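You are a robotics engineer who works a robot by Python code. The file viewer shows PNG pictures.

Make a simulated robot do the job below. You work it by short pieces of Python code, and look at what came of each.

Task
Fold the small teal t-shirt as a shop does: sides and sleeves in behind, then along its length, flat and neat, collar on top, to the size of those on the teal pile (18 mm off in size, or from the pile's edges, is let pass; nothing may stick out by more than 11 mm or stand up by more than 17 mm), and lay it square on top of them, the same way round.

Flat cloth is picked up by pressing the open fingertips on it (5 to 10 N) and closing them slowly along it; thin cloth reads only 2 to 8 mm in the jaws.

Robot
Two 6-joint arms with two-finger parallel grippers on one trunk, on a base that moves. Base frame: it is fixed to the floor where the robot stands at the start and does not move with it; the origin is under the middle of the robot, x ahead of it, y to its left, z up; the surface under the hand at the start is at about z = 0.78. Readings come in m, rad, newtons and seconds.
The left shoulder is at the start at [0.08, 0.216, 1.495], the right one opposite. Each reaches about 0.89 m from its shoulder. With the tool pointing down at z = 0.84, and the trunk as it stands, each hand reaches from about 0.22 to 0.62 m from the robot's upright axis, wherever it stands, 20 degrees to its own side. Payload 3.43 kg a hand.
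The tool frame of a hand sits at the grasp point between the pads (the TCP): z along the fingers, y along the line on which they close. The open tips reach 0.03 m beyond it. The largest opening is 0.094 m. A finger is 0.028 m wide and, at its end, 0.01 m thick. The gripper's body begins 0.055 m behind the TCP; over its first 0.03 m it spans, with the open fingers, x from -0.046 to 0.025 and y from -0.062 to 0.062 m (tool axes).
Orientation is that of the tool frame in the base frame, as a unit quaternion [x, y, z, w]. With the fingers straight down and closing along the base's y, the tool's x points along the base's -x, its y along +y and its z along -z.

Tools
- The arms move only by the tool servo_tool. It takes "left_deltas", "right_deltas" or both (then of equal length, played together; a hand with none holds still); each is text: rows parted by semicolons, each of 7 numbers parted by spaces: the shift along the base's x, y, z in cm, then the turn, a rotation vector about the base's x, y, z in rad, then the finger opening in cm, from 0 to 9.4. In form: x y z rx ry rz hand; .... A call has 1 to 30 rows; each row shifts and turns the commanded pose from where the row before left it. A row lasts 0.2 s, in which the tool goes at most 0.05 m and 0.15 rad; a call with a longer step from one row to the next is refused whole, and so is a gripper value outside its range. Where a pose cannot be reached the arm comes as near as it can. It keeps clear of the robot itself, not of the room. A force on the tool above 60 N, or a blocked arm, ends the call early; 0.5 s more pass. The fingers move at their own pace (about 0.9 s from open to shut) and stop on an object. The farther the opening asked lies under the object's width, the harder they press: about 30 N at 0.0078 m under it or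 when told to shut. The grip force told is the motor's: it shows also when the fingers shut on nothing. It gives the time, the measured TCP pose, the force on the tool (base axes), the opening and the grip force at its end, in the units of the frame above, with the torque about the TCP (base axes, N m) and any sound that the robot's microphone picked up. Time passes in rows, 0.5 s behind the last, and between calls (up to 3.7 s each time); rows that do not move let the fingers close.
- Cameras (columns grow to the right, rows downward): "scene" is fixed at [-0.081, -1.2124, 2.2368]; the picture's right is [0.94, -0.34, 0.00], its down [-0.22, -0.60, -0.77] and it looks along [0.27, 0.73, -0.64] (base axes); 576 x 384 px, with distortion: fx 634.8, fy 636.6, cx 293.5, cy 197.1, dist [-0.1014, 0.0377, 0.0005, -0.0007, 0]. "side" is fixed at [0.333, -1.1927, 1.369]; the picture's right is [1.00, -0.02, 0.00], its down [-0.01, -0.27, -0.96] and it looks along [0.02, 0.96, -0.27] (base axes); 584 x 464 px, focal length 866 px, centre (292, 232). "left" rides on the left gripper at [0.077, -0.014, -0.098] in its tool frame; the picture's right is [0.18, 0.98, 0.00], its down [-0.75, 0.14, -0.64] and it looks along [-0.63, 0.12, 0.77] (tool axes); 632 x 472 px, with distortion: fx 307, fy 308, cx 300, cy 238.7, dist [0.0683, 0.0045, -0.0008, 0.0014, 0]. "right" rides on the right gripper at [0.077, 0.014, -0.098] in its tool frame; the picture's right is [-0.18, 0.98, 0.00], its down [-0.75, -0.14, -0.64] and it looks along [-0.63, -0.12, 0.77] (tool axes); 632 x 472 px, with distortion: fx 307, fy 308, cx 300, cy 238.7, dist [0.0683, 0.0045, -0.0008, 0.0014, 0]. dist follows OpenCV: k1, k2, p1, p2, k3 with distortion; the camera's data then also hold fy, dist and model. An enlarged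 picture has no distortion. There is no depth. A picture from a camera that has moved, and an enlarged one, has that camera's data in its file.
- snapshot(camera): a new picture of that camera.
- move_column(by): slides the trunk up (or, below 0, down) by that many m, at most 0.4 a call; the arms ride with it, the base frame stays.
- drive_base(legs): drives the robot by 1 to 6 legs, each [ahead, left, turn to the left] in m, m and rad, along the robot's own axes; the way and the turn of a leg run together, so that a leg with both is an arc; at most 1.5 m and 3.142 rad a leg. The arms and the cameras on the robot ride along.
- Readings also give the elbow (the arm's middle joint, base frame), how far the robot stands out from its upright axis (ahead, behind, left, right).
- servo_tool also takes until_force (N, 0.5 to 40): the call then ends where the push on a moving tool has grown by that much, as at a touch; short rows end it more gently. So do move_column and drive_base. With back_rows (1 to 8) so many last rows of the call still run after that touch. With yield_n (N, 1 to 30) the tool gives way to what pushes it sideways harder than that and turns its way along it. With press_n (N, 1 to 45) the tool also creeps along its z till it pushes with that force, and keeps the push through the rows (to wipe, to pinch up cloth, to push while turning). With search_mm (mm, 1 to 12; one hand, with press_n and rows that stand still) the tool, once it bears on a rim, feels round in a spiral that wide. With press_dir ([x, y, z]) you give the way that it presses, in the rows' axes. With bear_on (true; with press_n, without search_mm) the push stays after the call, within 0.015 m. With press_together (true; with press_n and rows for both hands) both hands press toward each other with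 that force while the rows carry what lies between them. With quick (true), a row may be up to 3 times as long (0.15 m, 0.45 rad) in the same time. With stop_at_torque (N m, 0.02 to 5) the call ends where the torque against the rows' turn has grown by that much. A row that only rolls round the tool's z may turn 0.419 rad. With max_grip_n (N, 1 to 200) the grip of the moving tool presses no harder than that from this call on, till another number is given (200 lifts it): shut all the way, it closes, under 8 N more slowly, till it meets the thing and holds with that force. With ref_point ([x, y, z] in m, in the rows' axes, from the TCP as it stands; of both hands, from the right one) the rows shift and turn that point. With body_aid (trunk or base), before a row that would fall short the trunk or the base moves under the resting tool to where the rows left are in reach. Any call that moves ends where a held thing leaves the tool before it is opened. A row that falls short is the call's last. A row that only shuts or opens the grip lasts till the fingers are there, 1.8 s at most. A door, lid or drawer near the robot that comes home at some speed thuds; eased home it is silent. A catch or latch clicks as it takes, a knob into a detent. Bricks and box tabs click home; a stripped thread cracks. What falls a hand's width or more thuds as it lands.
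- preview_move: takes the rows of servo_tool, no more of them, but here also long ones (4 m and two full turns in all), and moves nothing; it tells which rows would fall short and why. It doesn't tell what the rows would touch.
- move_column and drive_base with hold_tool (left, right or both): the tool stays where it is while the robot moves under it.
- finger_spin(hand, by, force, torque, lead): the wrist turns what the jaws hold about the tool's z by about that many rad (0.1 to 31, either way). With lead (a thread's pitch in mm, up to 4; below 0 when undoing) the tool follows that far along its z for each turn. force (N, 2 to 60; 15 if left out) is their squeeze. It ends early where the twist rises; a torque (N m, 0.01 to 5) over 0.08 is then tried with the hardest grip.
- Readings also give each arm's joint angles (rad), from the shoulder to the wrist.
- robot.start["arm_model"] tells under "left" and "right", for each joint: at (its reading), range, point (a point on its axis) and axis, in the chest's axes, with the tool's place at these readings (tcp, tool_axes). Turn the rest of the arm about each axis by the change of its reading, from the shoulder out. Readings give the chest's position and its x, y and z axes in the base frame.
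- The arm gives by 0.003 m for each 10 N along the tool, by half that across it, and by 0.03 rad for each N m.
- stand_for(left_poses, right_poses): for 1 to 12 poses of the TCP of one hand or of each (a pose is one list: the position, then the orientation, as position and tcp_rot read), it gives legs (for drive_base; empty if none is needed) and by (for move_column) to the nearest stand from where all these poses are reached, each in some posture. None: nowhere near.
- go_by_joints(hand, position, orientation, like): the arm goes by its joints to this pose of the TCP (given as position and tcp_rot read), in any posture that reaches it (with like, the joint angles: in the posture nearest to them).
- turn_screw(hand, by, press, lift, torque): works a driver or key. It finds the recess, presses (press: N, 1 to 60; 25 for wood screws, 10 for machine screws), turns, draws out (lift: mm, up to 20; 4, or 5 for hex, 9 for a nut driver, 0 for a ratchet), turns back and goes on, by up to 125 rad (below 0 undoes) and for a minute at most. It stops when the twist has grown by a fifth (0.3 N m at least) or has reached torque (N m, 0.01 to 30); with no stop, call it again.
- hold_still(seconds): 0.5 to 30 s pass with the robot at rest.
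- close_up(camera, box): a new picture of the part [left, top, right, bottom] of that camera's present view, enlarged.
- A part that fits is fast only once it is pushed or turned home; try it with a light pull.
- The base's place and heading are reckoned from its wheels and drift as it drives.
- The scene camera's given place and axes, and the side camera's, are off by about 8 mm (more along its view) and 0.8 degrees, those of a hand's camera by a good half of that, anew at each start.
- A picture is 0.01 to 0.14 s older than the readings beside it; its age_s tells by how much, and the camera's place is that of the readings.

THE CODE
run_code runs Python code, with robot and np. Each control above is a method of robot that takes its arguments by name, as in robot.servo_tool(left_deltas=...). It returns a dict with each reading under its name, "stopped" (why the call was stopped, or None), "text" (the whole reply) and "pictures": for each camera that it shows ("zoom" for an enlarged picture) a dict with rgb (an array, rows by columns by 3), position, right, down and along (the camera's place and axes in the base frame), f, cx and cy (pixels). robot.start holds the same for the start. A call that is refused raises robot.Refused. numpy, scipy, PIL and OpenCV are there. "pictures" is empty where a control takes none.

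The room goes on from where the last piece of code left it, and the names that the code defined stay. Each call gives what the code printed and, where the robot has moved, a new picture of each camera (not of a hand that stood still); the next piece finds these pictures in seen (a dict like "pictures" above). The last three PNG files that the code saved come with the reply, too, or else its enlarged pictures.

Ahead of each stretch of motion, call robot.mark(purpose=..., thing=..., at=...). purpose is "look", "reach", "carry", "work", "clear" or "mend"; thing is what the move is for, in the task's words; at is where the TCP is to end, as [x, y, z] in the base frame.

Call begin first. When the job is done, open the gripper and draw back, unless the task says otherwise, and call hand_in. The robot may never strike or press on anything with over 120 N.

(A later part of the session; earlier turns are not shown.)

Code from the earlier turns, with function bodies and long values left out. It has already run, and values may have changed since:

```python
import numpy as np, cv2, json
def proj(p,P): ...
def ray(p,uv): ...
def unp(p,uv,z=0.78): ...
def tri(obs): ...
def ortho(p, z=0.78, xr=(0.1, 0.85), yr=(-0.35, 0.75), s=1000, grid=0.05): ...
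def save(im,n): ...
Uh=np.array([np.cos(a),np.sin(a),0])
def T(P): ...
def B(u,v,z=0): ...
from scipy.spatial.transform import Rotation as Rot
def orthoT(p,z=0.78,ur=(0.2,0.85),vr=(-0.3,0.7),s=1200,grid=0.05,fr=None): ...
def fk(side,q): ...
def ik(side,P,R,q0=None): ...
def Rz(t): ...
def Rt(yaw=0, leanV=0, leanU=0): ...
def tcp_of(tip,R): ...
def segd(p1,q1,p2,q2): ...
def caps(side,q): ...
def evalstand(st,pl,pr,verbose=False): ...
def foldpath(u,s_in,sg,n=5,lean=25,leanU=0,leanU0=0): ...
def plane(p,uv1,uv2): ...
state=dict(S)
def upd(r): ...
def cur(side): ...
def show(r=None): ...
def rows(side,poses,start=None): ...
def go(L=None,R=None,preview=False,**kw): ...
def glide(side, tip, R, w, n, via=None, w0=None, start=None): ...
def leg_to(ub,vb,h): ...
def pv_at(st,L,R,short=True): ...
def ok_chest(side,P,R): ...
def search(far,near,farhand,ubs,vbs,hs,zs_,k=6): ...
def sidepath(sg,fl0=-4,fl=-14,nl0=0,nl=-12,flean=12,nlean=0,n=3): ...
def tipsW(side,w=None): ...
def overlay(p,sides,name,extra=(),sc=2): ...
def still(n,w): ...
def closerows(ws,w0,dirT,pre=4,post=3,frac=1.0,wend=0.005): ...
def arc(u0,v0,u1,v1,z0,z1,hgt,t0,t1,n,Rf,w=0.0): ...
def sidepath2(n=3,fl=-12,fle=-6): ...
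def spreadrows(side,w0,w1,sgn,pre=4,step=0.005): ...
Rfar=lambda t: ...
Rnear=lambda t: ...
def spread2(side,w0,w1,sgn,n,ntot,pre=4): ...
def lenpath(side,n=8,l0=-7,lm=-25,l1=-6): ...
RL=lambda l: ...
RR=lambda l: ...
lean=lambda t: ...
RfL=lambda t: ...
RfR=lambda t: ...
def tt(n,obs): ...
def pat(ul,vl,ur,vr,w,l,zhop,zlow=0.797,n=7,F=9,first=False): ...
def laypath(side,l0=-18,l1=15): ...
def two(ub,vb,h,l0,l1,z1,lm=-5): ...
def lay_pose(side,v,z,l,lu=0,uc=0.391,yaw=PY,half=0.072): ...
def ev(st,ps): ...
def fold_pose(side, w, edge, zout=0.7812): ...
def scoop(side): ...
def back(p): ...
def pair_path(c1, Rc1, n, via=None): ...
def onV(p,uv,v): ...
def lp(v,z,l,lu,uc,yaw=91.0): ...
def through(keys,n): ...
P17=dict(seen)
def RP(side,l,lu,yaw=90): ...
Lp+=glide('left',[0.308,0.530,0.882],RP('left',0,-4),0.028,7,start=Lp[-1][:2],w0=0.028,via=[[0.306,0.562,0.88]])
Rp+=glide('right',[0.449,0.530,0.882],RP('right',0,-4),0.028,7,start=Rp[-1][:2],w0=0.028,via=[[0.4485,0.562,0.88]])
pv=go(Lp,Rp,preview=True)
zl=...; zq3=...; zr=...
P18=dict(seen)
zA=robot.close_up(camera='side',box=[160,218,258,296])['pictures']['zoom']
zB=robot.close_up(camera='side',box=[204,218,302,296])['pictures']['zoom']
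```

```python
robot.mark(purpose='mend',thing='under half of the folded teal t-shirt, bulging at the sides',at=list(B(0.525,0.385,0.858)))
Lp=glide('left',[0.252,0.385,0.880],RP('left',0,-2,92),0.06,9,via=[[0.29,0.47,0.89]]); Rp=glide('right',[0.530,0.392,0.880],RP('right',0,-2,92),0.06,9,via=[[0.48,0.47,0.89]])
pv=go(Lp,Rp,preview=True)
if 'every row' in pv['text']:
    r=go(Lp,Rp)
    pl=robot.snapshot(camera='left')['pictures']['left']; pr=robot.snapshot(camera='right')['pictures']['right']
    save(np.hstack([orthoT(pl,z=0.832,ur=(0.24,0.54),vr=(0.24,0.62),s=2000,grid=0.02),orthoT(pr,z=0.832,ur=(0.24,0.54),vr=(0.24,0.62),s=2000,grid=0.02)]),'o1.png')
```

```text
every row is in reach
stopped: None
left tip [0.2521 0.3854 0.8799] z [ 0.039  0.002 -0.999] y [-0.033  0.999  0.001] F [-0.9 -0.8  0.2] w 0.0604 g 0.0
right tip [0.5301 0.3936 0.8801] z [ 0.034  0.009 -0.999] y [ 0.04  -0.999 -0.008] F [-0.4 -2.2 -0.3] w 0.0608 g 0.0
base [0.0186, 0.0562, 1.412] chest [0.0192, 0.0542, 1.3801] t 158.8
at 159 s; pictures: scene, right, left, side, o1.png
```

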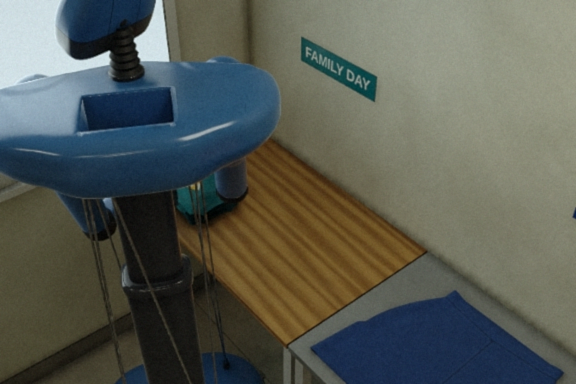

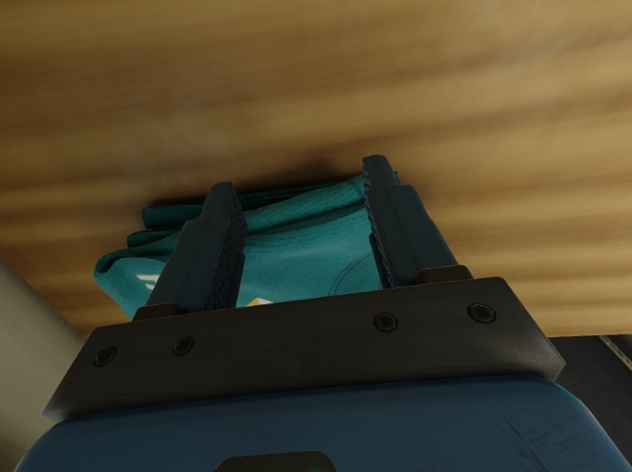

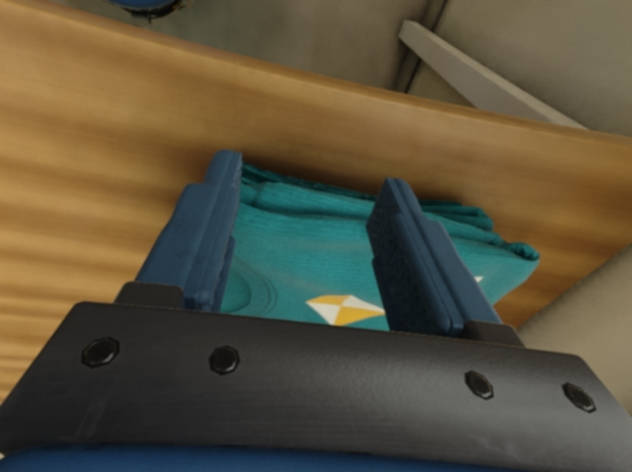

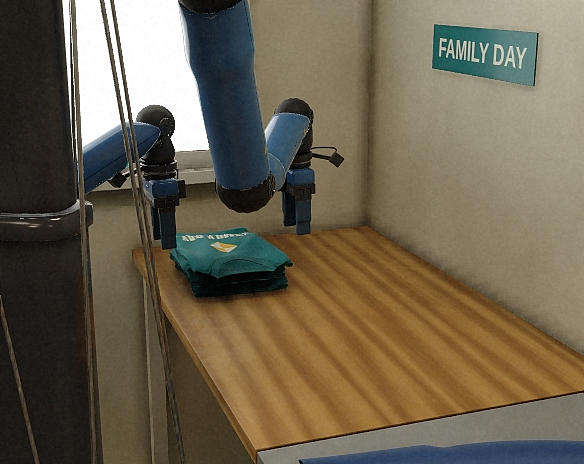

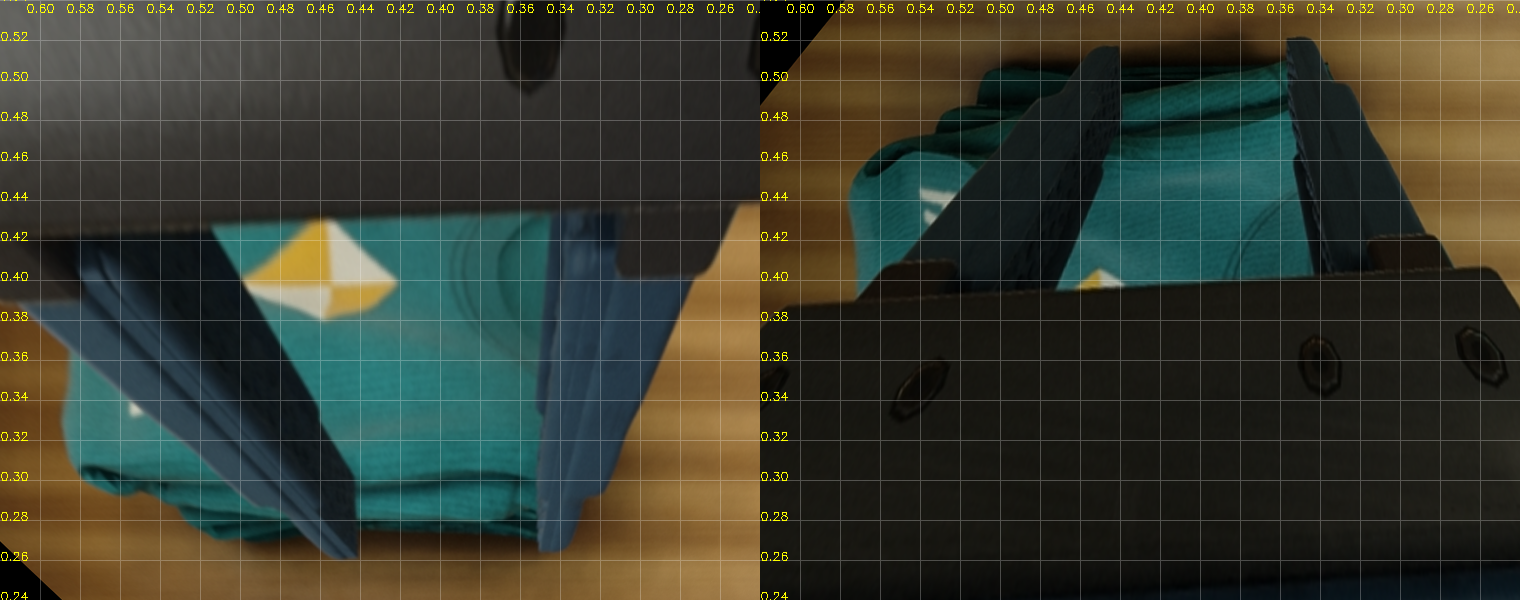

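```python
RLs,RRs=RP('left',0,0,92),RP('right',0,0,92)
Lp=glide('left',[0.256,0.380,0.815],RLs,0.04,6); Rp=glide('right',[0.532,0.381,0.811],RRs,0.04,6)
pv=go(Lp,Rp,preview=True)
if 'every row' in pv['text']:
    r=go(Lp,Rp)
    def poly(pts,R,w,n):
        pts=np.array(pts,float); t=np.linspace(0,len(pts)-1,n+1)[1:]
        return [(tcp_of([np.interp(x,range(len(pts)),pts[:,k]) for k in range(3)],R),R,w) for x in t]
    Lp=poly([[0.256,0.38,0.815],[0.268,0.38,0.819],[0.275,0.38,0.826],[0.282,0.38,0.828]],RLs,0.04,12)
    Rp=poly([[0.532,0.381,0.811],[0.516,0.381,0.816],[0.505,0.381,0.826],[0.494,0.381,0.829]],RRs,0.04,12)
    r=go(Lp,Rp,until_force=6)
    zq3=robot.close_up(camera='side',box=[160,215,310,315])['pictures']['zoom']
    zl=robot.close_up(camera='left',box=[150,60,480,306])['pictures']['zoom']
    zr=robot.close_up(camera='right',box=[150,60,480,306])['pictures']['zoom']
```

```text
every row is in reach
stopped: None
left tip [0.2562 0.3798 0.8149] z [-0.003 -0.006 -1.   ] y [-0.031  0.999 -0.006] F [-0.6 -0.8  0. ] w 0.0396 g 0.0
right tip [0.5328 0.3801 0.8108] z [ 0.004 -0.003 -1.   ] y [ 0.033 -0.999  0.003] F [-0.7 -1.7 -0.8] w 0.0396 g 0.2
base [0.0186, 0.0562, 1.412] chest [0.0192, 0.054, 1.3801] t 160.8
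stopped: None
left tip [0.2828 0.3802 0.8285] z [-0.005  0.007 -1.   ] y [-0.031  0.999  0.007] F [-0.5  0.5  0. ] w 0.0396 g 0.1
right tip [0.4937 0.381  0.829 ] z [ 0.004 -0.001 -1.   ] y [ 0.031 -1.     0.001] F [ 1.1 -1.4 -0.2] w 0.0396 g 0.1
base [0.0186, 0.0562, 1.412] chest [0.0192, 0.0539, 1.3801] t 163.5
at 164 s; pictures: scene, right, left, side, 412_zoom.png, 413_zoom.png, 414_zoom.png
```

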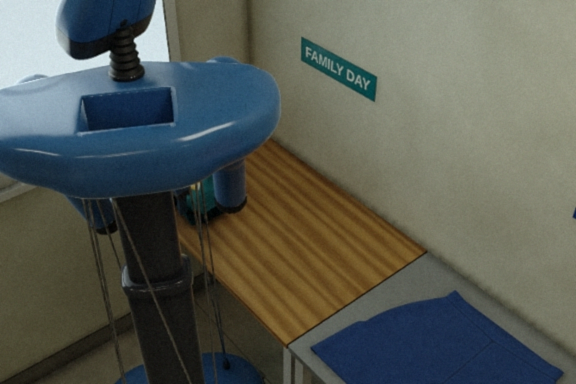

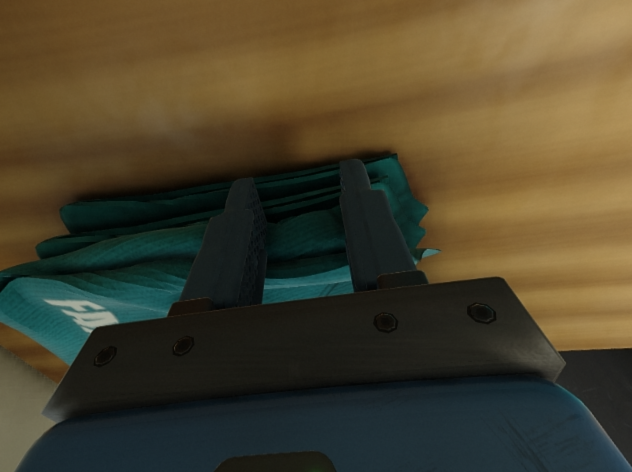

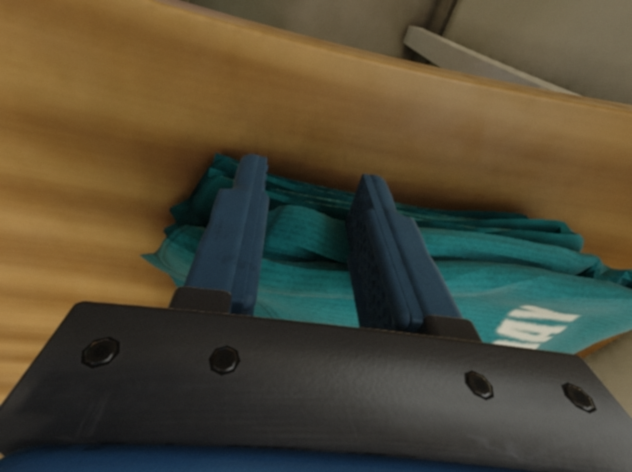

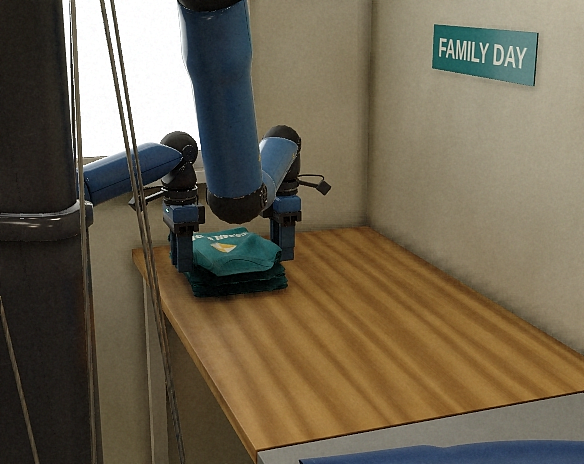

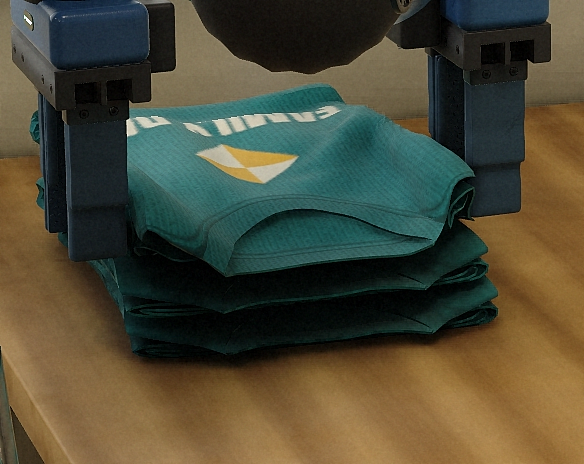

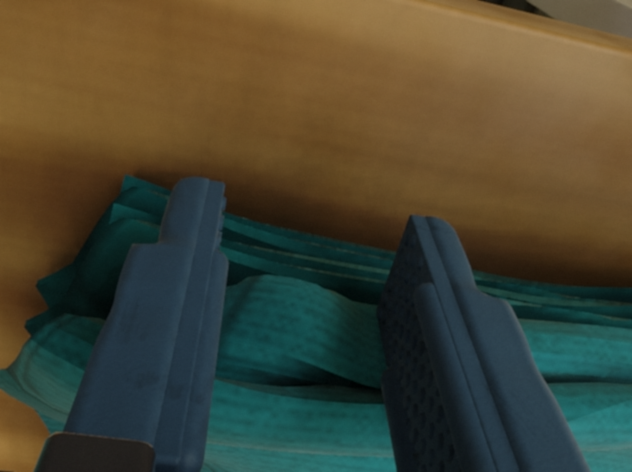

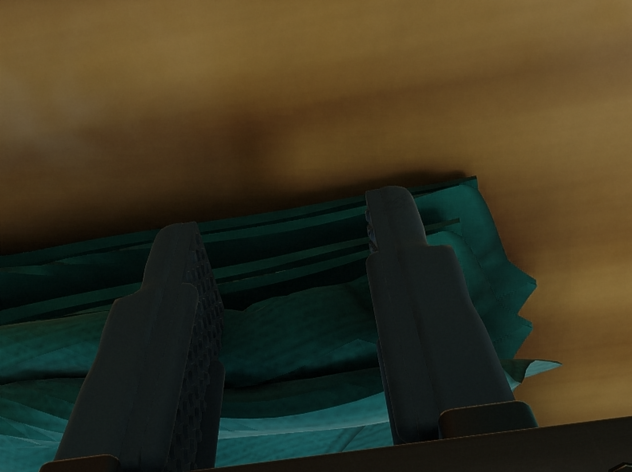

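```python
Lp=glide('left',[0.255,0.38,0.845],RLs,0.06,6,via=[[0.258,0.38,0.828]]); Rp=glide('right',[0.530,0.381,0.846],RRs,0.06,6,via=[[0.527,0.381,0.828]])
r=go(Lp,Rp)
zq3=robot.close_up(camera='side',box=[160,215,310,315])['pictures']['zoom']
pl=robot.snapshot(camera='left')['pictures']['left']; pr=robot.snapshot(camera='right')['pictures']['right']
save(np.hstack([orthoT(pl,z=0.832,ur=(0.24,0.54),vr=(0.24,0.62),s=2000,grid=0.02),orthoT(pr,z=0.832,ur=(0.24,0.54),vr=(0.24,0.62),s=2000,grid=0.02)]),'o1.png'); save(zq3['rgb'],'o2.png')
zsc=robot.close_up(camera='scene',box=[160,165,256,235])['pictures']['zoom']; save(zsc['rgb'],'o3.png')
```

```text
stopped: None
left tip [0.2547 0.3798 0.8444] z [ 0.004  0.001 -1.   ] y [-0.042  0.999  0.001] F [0.  1.3 0.1] w 0.0604 g 0.1
right tip [0.5295 0.381  0.846 ] z [-0.005  0.005 -1.   ] y [ 0.033 -0.999 -0.005] F [-0.1 -0.1 -1.2] w 0.0608 g 0.0
base [0.0186, 0.0562, 1.412] chest [0.0192, 0.054, 1.3801] t 165.5
at 165 s; pictures: scene, right, left, side, o1.png, o2.png, o3.png
```

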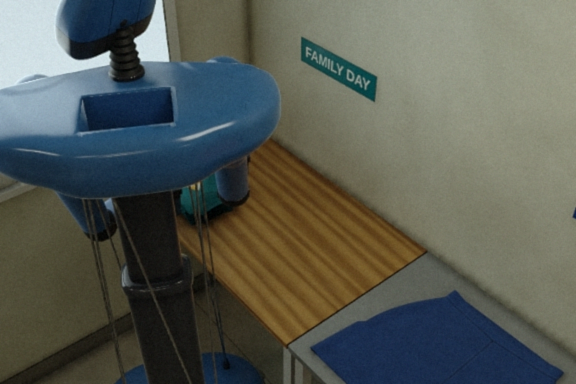

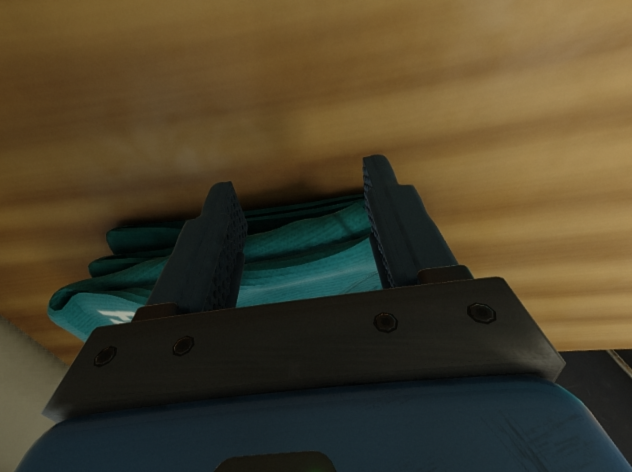

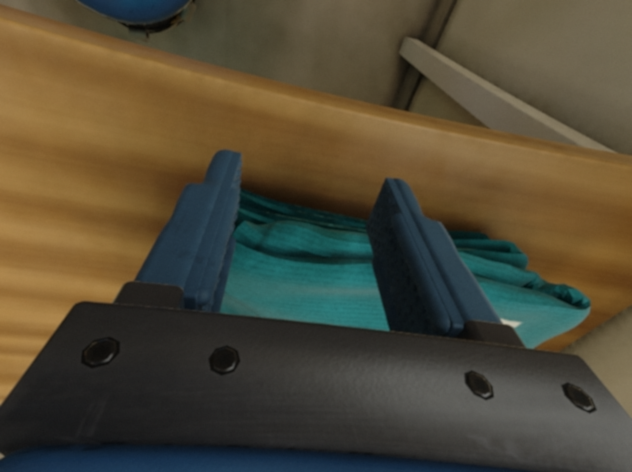

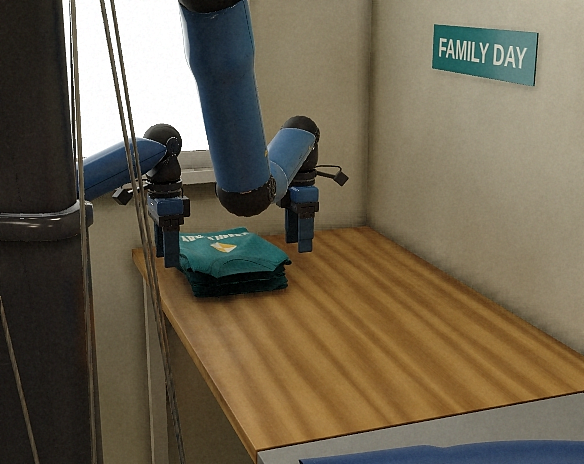

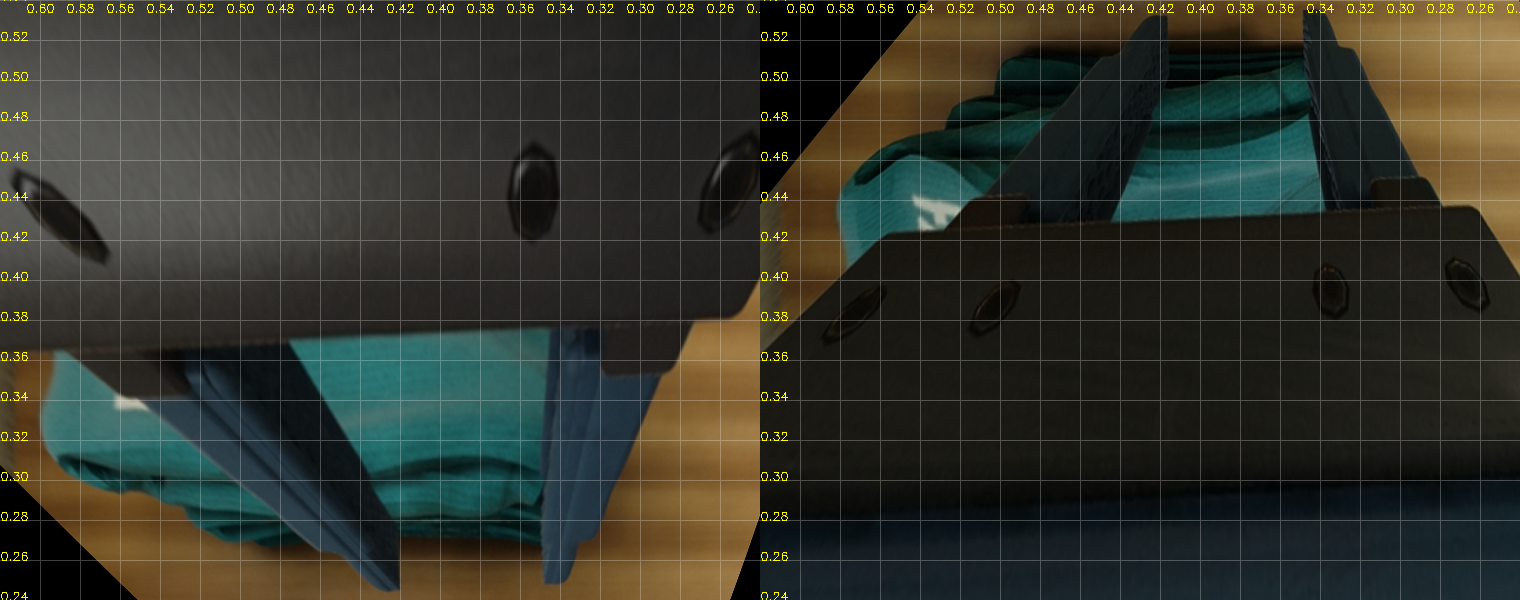

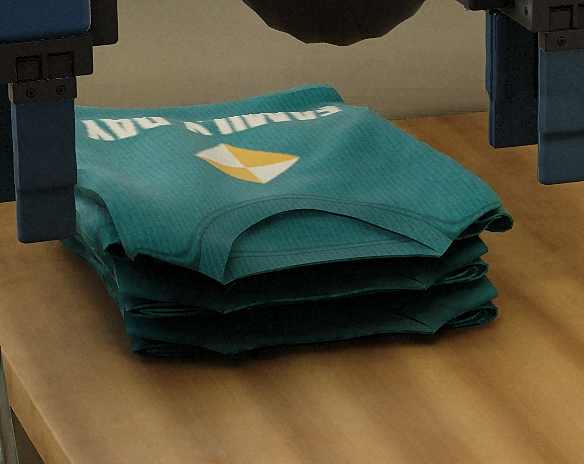

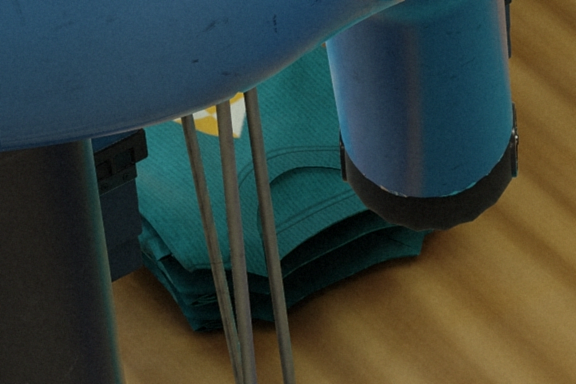

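```python
def Rblade(pitch=20,yaw=115): return Rz(np.radians(yaw))@Rt(90,0,-(90-pitch))
def blade(edge,w,pitch=20,yaw=115):
    R=Rblade(pitch,yaw); up=R[:,1]*np.sign(R[2,1]); return tcp_of(np.array(edge)+up*w/2,R),R
print(Rblade())
Rpush=Rt(-90,15,0)
def push(u,v,z): return tcp_of([u,v,z],Rpush),Rpush
Ls=[push(0.40,0.42,0.90),push(0.53,0.395,0.88),push(0.53,0.385,0.818),push(0.49,0.385,0.826)]
Rs_=[blade([0.468,0.331,0.824],0.004),blade([0.462,0.337,0.88],0.004),blade([0.462,0.337,0.88],0.004),blade([0.462,0.337,0.88],0.004)]
for st in((0.035,0.047,28,1.38),(0.045,0.08,28,1.38),(0.045,0.10,20,1.38),(0.045,0.10,35,1.38)):
    print(st,evalstand(st,Ls,Rs_),pv_at(st,Ls,Rs_))
print(evalstand((0.045,0.08,28,1.38),Ls,Rs_,True))
print(evalstand((0.045,0.08,28,1.38),[cur('left')],[cur('right')],True))
```

```text
[[ 0.9063  0.1445 -0.3971]
 [ 0.4226 -0.31    0.8517]
 [-0.     -0.9397 -0.342 ]]
(0.035, 0.047, 28, 1.38) (0.0488, np.float64(0.034), np.float64(0.0)) left hand would fall short: row 1 (row 1: joint 5 at its end (1 is at the shoulder); short by 0.039 m and 0.157 rad; another postu
(0.045, 0.08, 28, 1.38) (0.0492, np.float64(0.033), np.float64(0.0)) left hand would fall short: row 1 (row 1: joint 5 at its end (1 is at the shoulder); short by 0.036 m and 0.175 rad; another postu
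(0.045, 0.1, 20, 1.38) (0.0175, np.float64(0.032), np.float64(0.0)) left hand would fall short: row 1, 2 (row 1: joint 5 at its end (1 is at the shoulder); short by 0.053 m and 0.192 rad; another po
(0.045, 0.1, 35, 1.38) (0.0511, np.float64(0.032), np.float64(0.0)) left hand would fall short: row 1 (row 1: joint 5 at its end (1 is at the shoulder); short by 0.012 m and 0.087 rad; another postu
[-0.07  0.2   0.    1.77  0.27 -2.01 -1.88] [-0.1   0.11  0.    1.35  1.09 -1.35 -3.  ] 0.086 0.0492
[-0.21  0.54  0.    1.21  0.26 -1.81 -1.8 ] [-0.09  0.11  0.    1.46  1.15 -1.42 -3.  ] 0.055 0.0492
[-0.23  0.54  0.    1.02  0.25 -1.62 -1.83] [-0.09  0.11  0.    1.46  1.15 -1.42 -3.  ] 0.035 0.0492
[-0.21  0.4   0.    1.26  0.25 -1.73 -1.82] [-0.09  0.11  0.    1.46  1.15 -1.42 -3.  ] 0.033 0.0492
(0.0492, np.float64(0.033), np.float64(0.0))
[-0.2  -0.28  0.    2.15 -0.   -1.86 -0.25] [-0.48  0.59  0.    1.04  0.01 -1.63 -2.21] 0.138 0.0
(0.0, np.float64(0.138), np.float64(0.14))
at 165 s; pictures: scene, side
```

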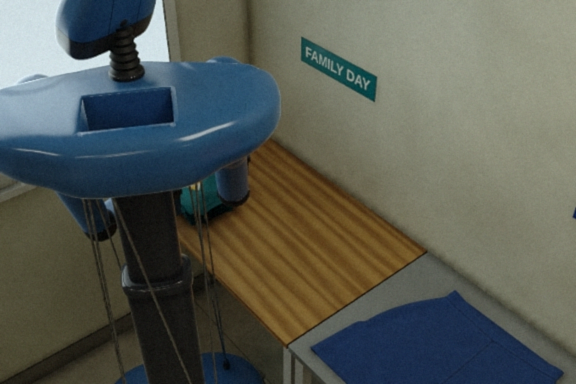

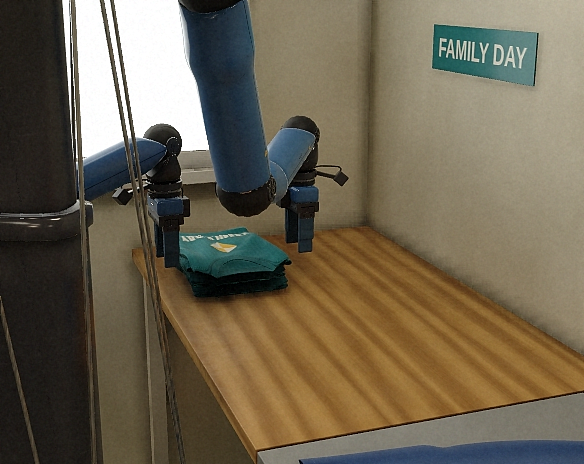

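```python
Rpush=Rt(-90,12,0)
for yw in(95,102):
  for pit in(20,25):
    Ls=[(tcp_of([0.40,0.42,0.885],Rt(-90,5,-12)),Rt(-90,5,-12)),push(0.53,0.395,0.875),push(0.53,0.385,0.818),push(0.49,0.385,0.826)]
    Rs_=[blade([0.468,0.331,0.824],0.004,pit,yw)]+[blade([0.462,0.337,0.88],0.004,pit,yw)]*3
    for st in((0.035,0.047,28,1.38),(0.045,0.06,22,1.38),(0.045,0.10,20,1.38)):
        print(yw,pit,st,evalstand(st,Ls,Rs_),pv_at(st,Ls,Rs_))
```

```text
95 20 (0.035, 0.047, 28, 1.38) (0.02, np.float64(0.033), np.float64(0.0)) right hand would fall short: row 1, 2 (row 1: joint 6 at its end (1 is at the shoulder); short by 0.024 m and 0.105 rad; the last 
95 20 (0.045, 0.06, 22, 1.38) (0.0206, np.float64(0.033), np.float64(0.0)) right hand would fall short: row 1, 2 (row 1: joint 6 at its end (1 is at the shoulder); short by 0.028 m and 0.122 rad; the last 
95 20 (0.045, 0.1, 20, 1.38) (0.0241, np.float64(0.033), np.float64(0.0)) right hand would fall short: row 1, 2 (row 1: joint 6 at its end (1 is at the shoulder); short by 0.032 m and 0.14 rad; the last p
95 25 (0.035, 0.047, 28, 1.38) (0.0061, np.float64(0.033), np.float64(0.0)) right hand would fall short: row 1 (row 1: joint 6 at its end (1 is at the shoulder); short by 0.004 m and 0.017 rad; the last pos
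95 25 (0.045, 0.06, 22, 1.38) (0.0068, np.float64(0.033), np.float64(0.0)) right hand would fall short: row 1 (row 1: joint 6 at its end (1 is at the shoulder); short by 0.006 m and 0.035 rad; the last pos
95 25 (0.045, 0.1, 20, 1.38) (0.0107, np.float64(0.033), np.float64(0.0)) right hand would fall short: row 1 (row 1: joint 6 at its end (1 is at the shoulder); short by 0.011 m and 0.052 rad; the last pos
102 20 (0.035, 0.047, 28, 1.38) (0.0293, np.float64(0.033), np.float64(0.0)) right hand would fall short: row 1, 2, 3 (row 1: joint 6 at its end (1 is at the shoulder); short by 0.035 m and 0.175 rad; anothe
102 20 (0.045, 0.06, 22, 1.38) (0.0301, np.float64(0.033), np.float64(0.0)) right hand would fall short: row 1, 2, 3, 4 (row 1: joint 6 at its end (1 is at the shoulder); short by 0.042 m and 0.175 rad; the
102 20 (0.045, 0.1, 20, 1.38) (0.0335, np.float64(0.032), np.float64(0.0)) right hand would fall short: row 1, 2, 3, 4 (row 1: joint 6 at its end (1 is at the shoulder); short by 0.044 m and 0.209 rad; the
102 25 (0.035, 0.047, 28, 1.38) (0.0163, np.float64(0.032), np.float64(0.0)) right hand would fall short: row 1, 2 (row 1: joint 6 at its end (1 is at the shoulder); short by 0.02 m and 0.087 rad; another po
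102 25 (0.045, 0.06, 22, 1.38) (0.0171, np.float64(0.032), np.float64(0.0)) right hand would fall short: row 1, 2 (row 1: joint 6 at its end (1 is at the shoulder); short by 0.023 m and 0.105 rad; the last 
102 25 (0.045, 0.1, 20, 1.38) (0.0209, np.float64(0.032), np.float64(0.0)) right hand would fall short: row 1, 2 (row 1: joint 6 at its end (1 is at the shoulder); short by 0.029 m and 0.122 rad; the last
at 165 s; pictures: scene, side
```

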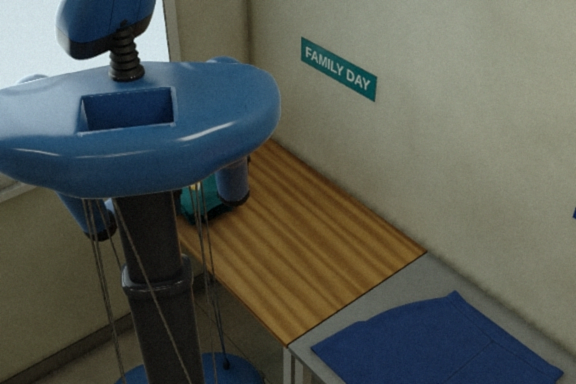

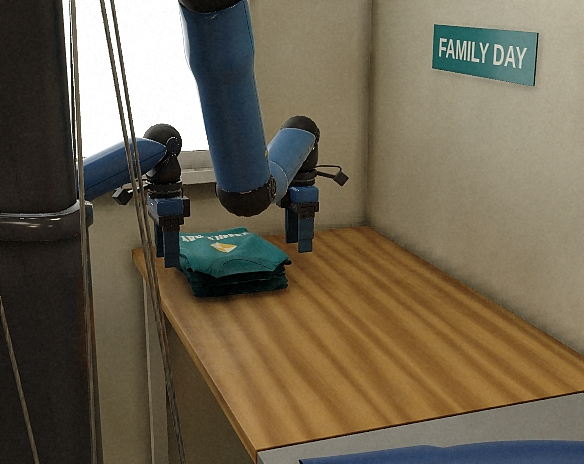

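```python
def Rblade(pitch=24,yaw=100,roll=14): return Rz(np.radians(yaw))@Rt(90,0,-(90-pitch))@Rz(np.radians(-roll))
def blade(edge,w,pitch=24,yaw=100,roll=14):
    R=Rblade(pitch,yaw,roll); up=R[:,1]*np.sign(R[2,1]); return tcp_of(np.array(edge)+up*w/2,R),R
print(Rblade()[:,0])
for ro in(14,-14):
  for yw in(96,104):
    Rs_=[blade([0.468,0.331,0.824],0.004,24,yw,ro)]+[blade([0.462,0.337,0.88],0.004,24,yw,ro)]*3
    for st in((0.035,0.047,28,1.38),(0.035,0.047,33,1.38)):
        print(ro,yw,st,evalstand(st,Ls,Rs_),pv_at(st,Ls,Rs_))
```

```text
[0.9385 0.2654 0.221 ]
14 96 (0.035, 0.047, 28, 1.38) (0.0352, np.float64(0.031), np.float64(0.0)) right hand would fall short: row 1, 2, 3, 4 (row 1: joint 6 at its end (1 is at the shoulder); short by 0.046 m and 0.227 rad; the
14 96 (0.035, 0.047, 33, 1.38) (0.0352, np.float64(0.031), np.float64(0.0)) right hand would fall short: row 1, 2, 3, 4 (row 1: joint 6 at its end (1 is at the shoulder); short by 0.04 m and 0.227 rad; anot
14 104 (0.035, 0.047, 28, 1.38) (0.0501, np.float64(0.028), np.float64(0.0)) right hand would fall short: row 1, 2, 3, 4 (row 1: joint 6 at its end (1 is at the shoulder); short by 0.063 m and 0.332 rad; ano
14 104 (0.035, 0.047, 33, 1.38) (0.0498, np.float64(0.027), np.float64(0.0)) right hand would fall short: row 1, 2, 3, 4 (row 1: joint 6 at its end (1 is at the shoulder); short by 0.054 m and 0.314 rad; ano
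-14 96 (0.035, 0.047, 28, 1.38) (0.0, np.float64(0.033), np.float64(0.14)) every row is in reach
-14 96 (0.035, 0.047, 33, 1.38) (0.0, np.float64(0.033), np.float64(0.15)) every row is in reach
-14 104 (0.035, 0.047, 28, 1.38) (0.0, np.float64(0.032), np.float64(0.05)) every row is in reach
-14 104 (0.035, 0.047, 33, 1.38) (0.0, np.float64(0.032), np.float64(0.06)) every row is in reach
at 165 s; pictures: scene, side
```

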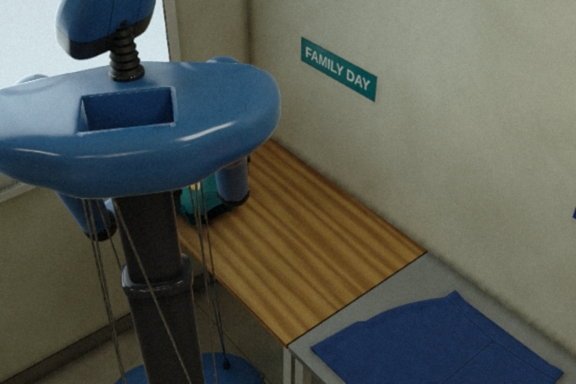

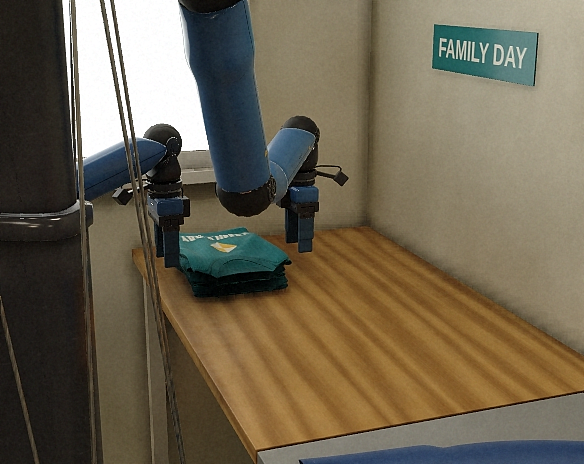

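```python
import inspect
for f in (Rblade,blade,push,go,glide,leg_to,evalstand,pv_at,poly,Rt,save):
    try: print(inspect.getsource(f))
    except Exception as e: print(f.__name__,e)
a=robot.close_up(camera='side',box=[160,215,310,315])
b=robot.close_up(camera='scene',box=[160,165,256,235])
pr=robot.snapshot(camera='right')['pictures']['right']
from PIL import Image
Image.fromarray(a['pictures']['zoom']['rgb']).save('a.png')
Image.fromarray(b['pictures']['zoom']['rgb']).save('b.png')
Image.fromarray(pr['rgb']).save('c.png')
print(state)
```

```text
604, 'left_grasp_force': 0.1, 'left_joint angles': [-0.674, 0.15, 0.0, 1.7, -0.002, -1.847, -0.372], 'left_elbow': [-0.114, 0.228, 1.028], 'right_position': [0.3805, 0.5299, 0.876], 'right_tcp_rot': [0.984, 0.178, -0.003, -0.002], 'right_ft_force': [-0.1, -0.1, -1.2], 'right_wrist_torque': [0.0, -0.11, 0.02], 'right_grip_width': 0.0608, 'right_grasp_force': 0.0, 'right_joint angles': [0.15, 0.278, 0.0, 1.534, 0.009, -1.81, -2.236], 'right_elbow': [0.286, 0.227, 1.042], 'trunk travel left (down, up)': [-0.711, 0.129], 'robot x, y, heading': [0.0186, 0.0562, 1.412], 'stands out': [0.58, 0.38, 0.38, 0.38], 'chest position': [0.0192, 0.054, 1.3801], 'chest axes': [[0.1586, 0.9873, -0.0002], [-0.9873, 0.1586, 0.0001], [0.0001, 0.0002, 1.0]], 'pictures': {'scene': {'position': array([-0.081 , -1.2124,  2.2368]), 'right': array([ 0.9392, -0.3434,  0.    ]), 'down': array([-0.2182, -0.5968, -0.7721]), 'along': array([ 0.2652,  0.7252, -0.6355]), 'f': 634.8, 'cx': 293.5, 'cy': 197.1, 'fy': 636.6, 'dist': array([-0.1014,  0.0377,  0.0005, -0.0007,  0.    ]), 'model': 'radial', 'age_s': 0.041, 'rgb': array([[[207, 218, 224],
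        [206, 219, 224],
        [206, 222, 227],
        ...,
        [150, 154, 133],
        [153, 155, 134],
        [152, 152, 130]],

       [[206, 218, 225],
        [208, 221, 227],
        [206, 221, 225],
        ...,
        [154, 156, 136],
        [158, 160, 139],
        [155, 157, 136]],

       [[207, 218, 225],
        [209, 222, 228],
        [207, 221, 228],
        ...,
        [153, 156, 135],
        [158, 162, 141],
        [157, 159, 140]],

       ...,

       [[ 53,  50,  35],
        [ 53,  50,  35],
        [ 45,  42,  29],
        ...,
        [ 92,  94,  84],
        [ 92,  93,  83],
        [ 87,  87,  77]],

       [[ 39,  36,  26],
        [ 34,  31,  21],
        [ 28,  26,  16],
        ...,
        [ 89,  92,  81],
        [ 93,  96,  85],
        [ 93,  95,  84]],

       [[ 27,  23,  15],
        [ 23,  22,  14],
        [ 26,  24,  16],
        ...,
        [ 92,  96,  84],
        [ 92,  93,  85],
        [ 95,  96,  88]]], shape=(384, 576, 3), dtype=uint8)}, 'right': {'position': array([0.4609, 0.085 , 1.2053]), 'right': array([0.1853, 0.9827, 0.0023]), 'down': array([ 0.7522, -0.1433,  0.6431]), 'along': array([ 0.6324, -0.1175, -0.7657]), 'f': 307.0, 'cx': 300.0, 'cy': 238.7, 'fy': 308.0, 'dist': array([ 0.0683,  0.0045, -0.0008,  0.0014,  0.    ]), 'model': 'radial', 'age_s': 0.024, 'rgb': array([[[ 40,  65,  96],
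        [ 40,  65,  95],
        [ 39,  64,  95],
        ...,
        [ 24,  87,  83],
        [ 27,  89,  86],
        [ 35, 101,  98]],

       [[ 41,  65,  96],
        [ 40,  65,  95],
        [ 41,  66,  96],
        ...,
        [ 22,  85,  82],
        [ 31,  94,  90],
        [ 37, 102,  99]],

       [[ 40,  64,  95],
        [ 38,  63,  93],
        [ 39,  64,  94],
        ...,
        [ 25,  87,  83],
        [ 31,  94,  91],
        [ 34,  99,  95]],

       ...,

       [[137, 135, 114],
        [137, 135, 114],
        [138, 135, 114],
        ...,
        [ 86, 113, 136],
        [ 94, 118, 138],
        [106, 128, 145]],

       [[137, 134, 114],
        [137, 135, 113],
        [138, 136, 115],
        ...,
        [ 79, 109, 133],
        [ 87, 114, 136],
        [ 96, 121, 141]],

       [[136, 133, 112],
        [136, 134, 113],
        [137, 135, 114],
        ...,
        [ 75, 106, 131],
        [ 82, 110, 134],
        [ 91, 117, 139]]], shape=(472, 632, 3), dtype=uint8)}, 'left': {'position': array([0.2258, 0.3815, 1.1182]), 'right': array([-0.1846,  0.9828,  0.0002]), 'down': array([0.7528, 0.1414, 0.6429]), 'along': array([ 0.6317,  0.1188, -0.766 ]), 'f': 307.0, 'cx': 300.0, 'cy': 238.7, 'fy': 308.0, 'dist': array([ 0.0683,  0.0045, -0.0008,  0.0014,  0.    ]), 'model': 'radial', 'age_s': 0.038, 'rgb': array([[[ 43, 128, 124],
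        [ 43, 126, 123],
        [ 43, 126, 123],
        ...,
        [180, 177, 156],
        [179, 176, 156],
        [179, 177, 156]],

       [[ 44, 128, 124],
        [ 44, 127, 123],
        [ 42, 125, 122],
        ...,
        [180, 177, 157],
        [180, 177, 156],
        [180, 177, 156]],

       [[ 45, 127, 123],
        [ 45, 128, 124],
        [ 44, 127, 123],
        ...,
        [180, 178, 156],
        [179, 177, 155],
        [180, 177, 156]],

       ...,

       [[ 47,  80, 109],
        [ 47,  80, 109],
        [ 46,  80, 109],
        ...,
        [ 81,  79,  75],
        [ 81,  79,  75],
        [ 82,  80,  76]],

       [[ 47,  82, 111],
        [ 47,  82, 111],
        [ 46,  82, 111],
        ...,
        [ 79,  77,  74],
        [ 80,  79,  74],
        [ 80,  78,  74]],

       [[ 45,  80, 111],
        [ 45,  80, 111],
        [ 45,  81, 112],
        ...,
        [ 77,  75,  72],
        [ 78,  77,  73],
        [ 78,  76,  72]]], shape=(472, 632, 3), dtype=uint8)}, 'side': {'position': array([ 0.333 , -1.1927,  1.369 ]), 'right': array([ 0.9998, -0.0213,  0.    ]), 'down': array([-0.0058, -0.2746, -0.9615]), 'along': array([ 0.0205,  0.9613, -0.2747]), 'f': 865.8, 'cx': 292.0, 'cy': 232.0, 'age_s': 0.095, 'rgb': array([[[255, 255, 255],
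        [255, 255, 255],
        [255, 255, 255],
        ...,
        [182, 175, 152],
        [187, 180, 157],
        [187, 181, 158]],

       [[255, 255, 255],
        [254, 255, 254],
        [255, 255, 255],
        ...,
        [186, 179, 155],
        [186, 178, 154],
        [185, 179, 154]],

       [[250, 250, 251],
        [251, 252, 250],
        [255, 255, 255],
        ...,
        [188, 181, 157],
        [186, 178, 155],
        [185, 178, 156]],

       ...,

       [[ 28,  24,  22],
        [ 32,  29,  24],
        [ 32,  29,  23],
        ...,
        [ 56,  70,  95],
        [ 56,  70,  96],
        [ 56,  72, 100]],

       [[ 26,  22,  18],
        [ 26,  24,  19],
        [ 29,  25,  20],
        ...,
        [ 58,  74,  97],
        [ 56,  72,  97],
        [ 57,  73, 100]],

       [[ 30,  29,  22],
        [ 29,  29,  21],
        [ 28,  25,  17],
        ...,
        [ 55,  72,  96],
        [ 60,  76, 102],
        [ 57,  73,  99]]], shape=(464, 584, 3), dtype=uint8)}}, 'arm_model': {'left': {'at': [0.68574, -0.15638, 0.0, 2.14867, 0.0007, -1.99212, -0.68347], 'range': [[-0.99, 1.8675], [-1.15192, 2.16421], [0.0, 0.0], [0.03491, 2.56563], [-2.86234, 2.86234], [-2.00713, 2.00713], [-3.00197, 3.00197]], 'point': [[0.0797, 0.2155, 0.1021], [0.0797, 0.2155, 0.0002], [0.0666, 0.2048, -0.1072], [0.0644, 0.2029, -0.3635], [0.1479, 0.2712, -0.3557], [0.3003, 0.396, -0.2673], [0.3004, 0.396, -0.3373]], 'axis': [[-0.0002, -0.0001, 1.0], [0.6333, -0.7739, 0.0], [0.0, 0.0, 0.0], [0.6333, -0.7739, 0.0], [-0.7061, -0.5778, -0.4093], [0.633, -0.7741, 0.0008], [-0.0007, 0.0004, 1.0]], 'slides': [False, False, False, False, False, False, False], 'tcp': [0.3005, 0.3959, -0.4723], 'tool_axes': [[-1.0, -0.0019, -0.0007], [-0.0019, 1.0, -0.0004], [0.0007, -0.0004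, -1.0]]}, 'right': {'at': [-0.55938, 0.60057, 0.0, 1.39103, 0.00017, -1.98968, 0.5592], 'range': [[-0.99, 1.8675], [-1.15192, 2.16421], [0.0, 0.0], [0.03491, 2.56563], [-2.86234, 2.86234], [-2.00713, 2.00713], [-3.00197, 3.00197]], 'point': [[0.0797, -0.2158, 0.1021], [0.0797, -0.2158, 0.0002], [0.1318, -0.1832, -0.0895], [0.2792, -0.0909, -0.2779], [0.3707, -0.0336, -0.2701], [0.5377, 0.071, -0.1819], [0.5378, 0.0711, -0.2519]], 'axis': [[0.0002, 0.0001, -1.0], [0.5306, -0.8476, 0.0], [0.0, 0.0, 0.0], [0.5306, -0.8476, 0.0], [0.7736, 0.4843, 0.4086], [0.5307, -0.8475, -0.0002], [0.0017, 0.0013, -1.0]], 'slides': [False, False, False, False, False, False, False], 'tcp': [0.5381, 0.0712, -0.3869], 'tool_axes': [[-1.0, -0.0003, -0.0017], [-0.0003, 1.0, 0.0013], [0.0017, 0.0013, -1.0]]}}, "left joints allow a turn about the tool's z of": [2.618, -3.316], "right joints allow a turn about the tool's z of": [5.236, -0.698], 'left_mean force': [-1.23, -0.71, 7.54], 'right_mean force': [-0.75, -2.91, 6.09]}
at 165 s; pictures: a.png, b.png, c.png
```

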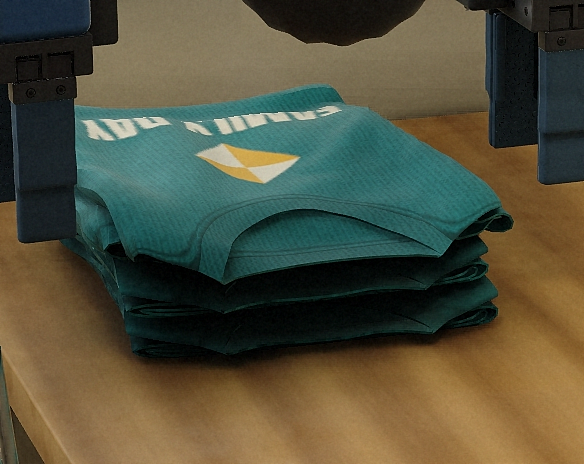

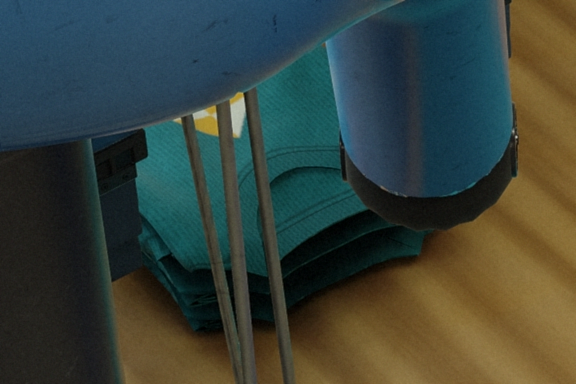

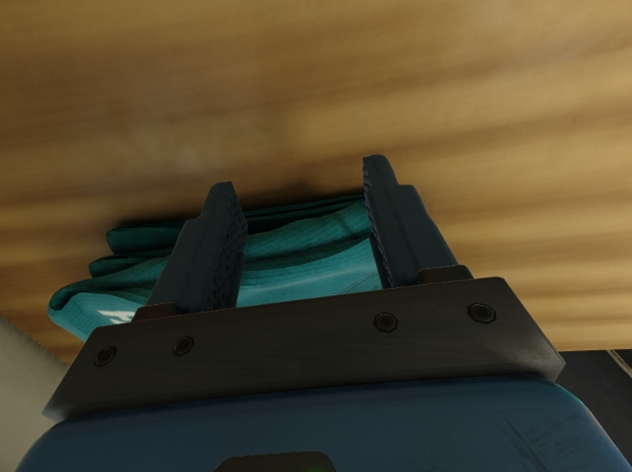

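```python
robot.mark(purpose='mend',thing='small teal t-shirt',at=list(B(0.468,0.331,0.824)))
L0=cur('left');R0=cur('right')
for h in (62,55,47,40,35,30):
    print(h,evalstand((0.035,0.047,h,1.38),[L0],[R0]))
r=upd(robot.drive_base(legs=[leg_to(0.035,0.047,30)],hold_tool='both')); show(r); print(r['text'][:300])
```

```text
62 (0.0, np.float64(0.133), np.float64(0.16))
55 (0.0, np.float64(0.137), np.float64(0.14))
47 (0.0, np.float64(0.14), np.float64(0.13))
40 (0.0, np.float64(0.141), np.float64(0.13))
35 (0.0, np.float64(0.141), np.float64(0.13))
30 (0.0, np.float64(0.142), np.float64(0.13))
Traceback (most recent call last):
  File "code93", line 5, in <module>
    r=upd(robot.drive_base(legs=[leg_to(0.035,0.047,30)],hold_tool='both')); show(r); print(r['text'][:300])
                                 ~~~~~~^^^^^^^^^^^^^^^^
  File "code10", line 40, in leg_to
    x,y,th=state['robot x, y, heading']; tg=B(ub,vb)[:2]; dth=np.radians(h)+a-th
                                                              ~~~~~~~~~~~~~^~
TypeError: unsupported operand type(s) for +: 'float' and 'dict'
at 165 s; pictures: none, as the robot has not moved
```

```python
a=float(np.arctan2(Uh[1],Uh[0])); print(np.degrees(a))
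lg=leg_to(0.035,0.047,30); print(lg)
assert abs(lg[0])<0.01 and abs(lg[1])<0.01 and abs(lg[2]+0.564)<0.02
r=upd(robot.drive_base(legs=[lg],hold_tool='both')); show(r); print(r['text'][:300])
```

```text
18.6
[-0.0006315091810780978, 0.00017184002302872921, -0.5637699835307558]
stopped: None
left tip [0.2537 0.3815 0.8442] z [ 0.005 -0.005 -1.   ] y [-0.043  0.999 -0.005] F [0.  0.1 0. ] w 0.0604 g 0.1
right tip [0.5283 0.3837 0.8459] z [-0.007 -0.003 -1.   ] y [ 0.04  -0.999  0.003] F [-0.3 -1.8  0.6] w 0.0608 g 0.1
base [0.0181, 0.0496, 0.852] chest [0.019, 0.0536, 1.3801] t 170.6
clock: 170.6
left_position: [0.1186, 0.4426, 0.8742]
left_tcp_rot: [-0.183, 0.983, -0.002, 0.003]
left_ft_force: [0.0, 0.1, 0.0]
left_wrist_torque: [-0.18, 0.03, -0.21]
left_grip_width: 0.0604
left_grasp_force: 0.1
left_joint angles: [-0.119, -0.194, 0.0, 2.075, 0.007, -1.878, -0.363]
left_elbow: [-
at 171 s; pictures: scene, side
```

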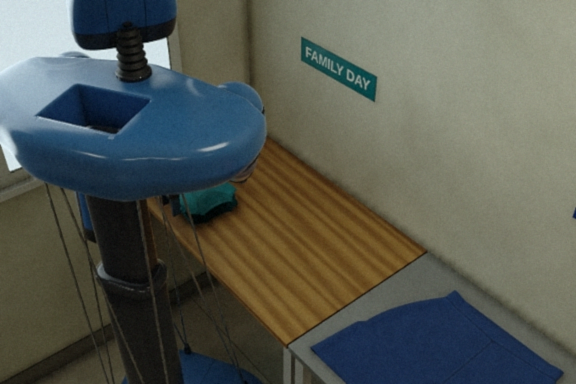

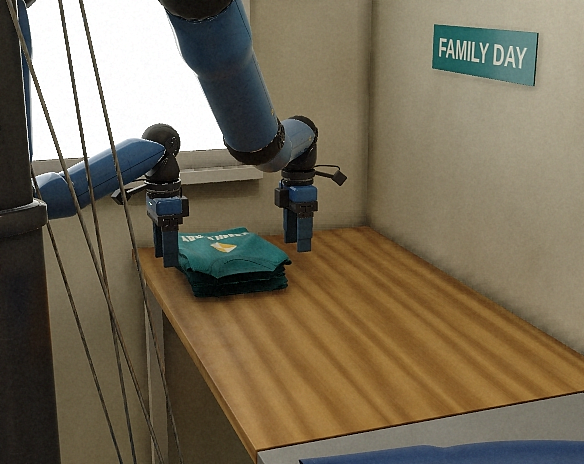

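```python
for (pt,yw,rl) in [(24,100,-14),(25,96,-8),(25,95,-5),(22,100,-14)]:
    p,R=blade((0.472,0.27,0.820),0.03,pt,yw,rl)
    tip=p+0.03*R[:,2]
    print(pt,yw,rl,'x',R[:,0].round(2),'y',R[:,1].round(2),'z',R[:,2].round(2),'tip',tip.round(3))
    path=glide('right',tip,R,0.03,18,via=[(0.56,0.33,0.885),(0.52,0.22,0.86)])
    p2,R2=blade((0.468,0.331,0.824),0.03,pt,yw,rl)
    p3,R3=blade((0.462,0.337,0.88),0.03,pt,yw,rl)
    r=go(None,path+[((p+p2)/2,R,0.03),(p2,R2,0.03),((p2+p3)/2,R2,0.03),(p3,R3,0.03)],preview=True)
    print('ang',np.degrees(Rot.from_matrix(R@cur('right')[1].T).magnitude()))
```

```text
24 100 -14 x [ 0.97  0.07 -0.22] y [-0.17 -0.43 -0.89] z [-0.16  0.9  -0.41] tip [0.475 0.276 0.833]
every row is in reach
ang 66.35274582171141
25 96 -8 x [ 0.99  0.05 -0.13] y [-0.09 -0.43 -0.9 ] z [-0.09  0.9  -0.42] tip [0.473 0.276 0.833]
every row is in reach
ang 65.24892083698383
25 95 -5 x [ 1.    0.05 -0.08] y [-0.05 -0.43 -0.9 ] z [-0.08  0.9  -0.42] tip [0.473 0.276 0.834]
every row is in reach
ang 65.17336717077
22 100 -14 x [ 0.97  0.08 -0.22] y [-0.18 -0.4  -0.9 ] z [-0.16  0.91 -0.37] tip [0.475 0.276 0.833]
every row is in reach
ang 68.34296344920955
at 171 s; pictures: scene, side
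```

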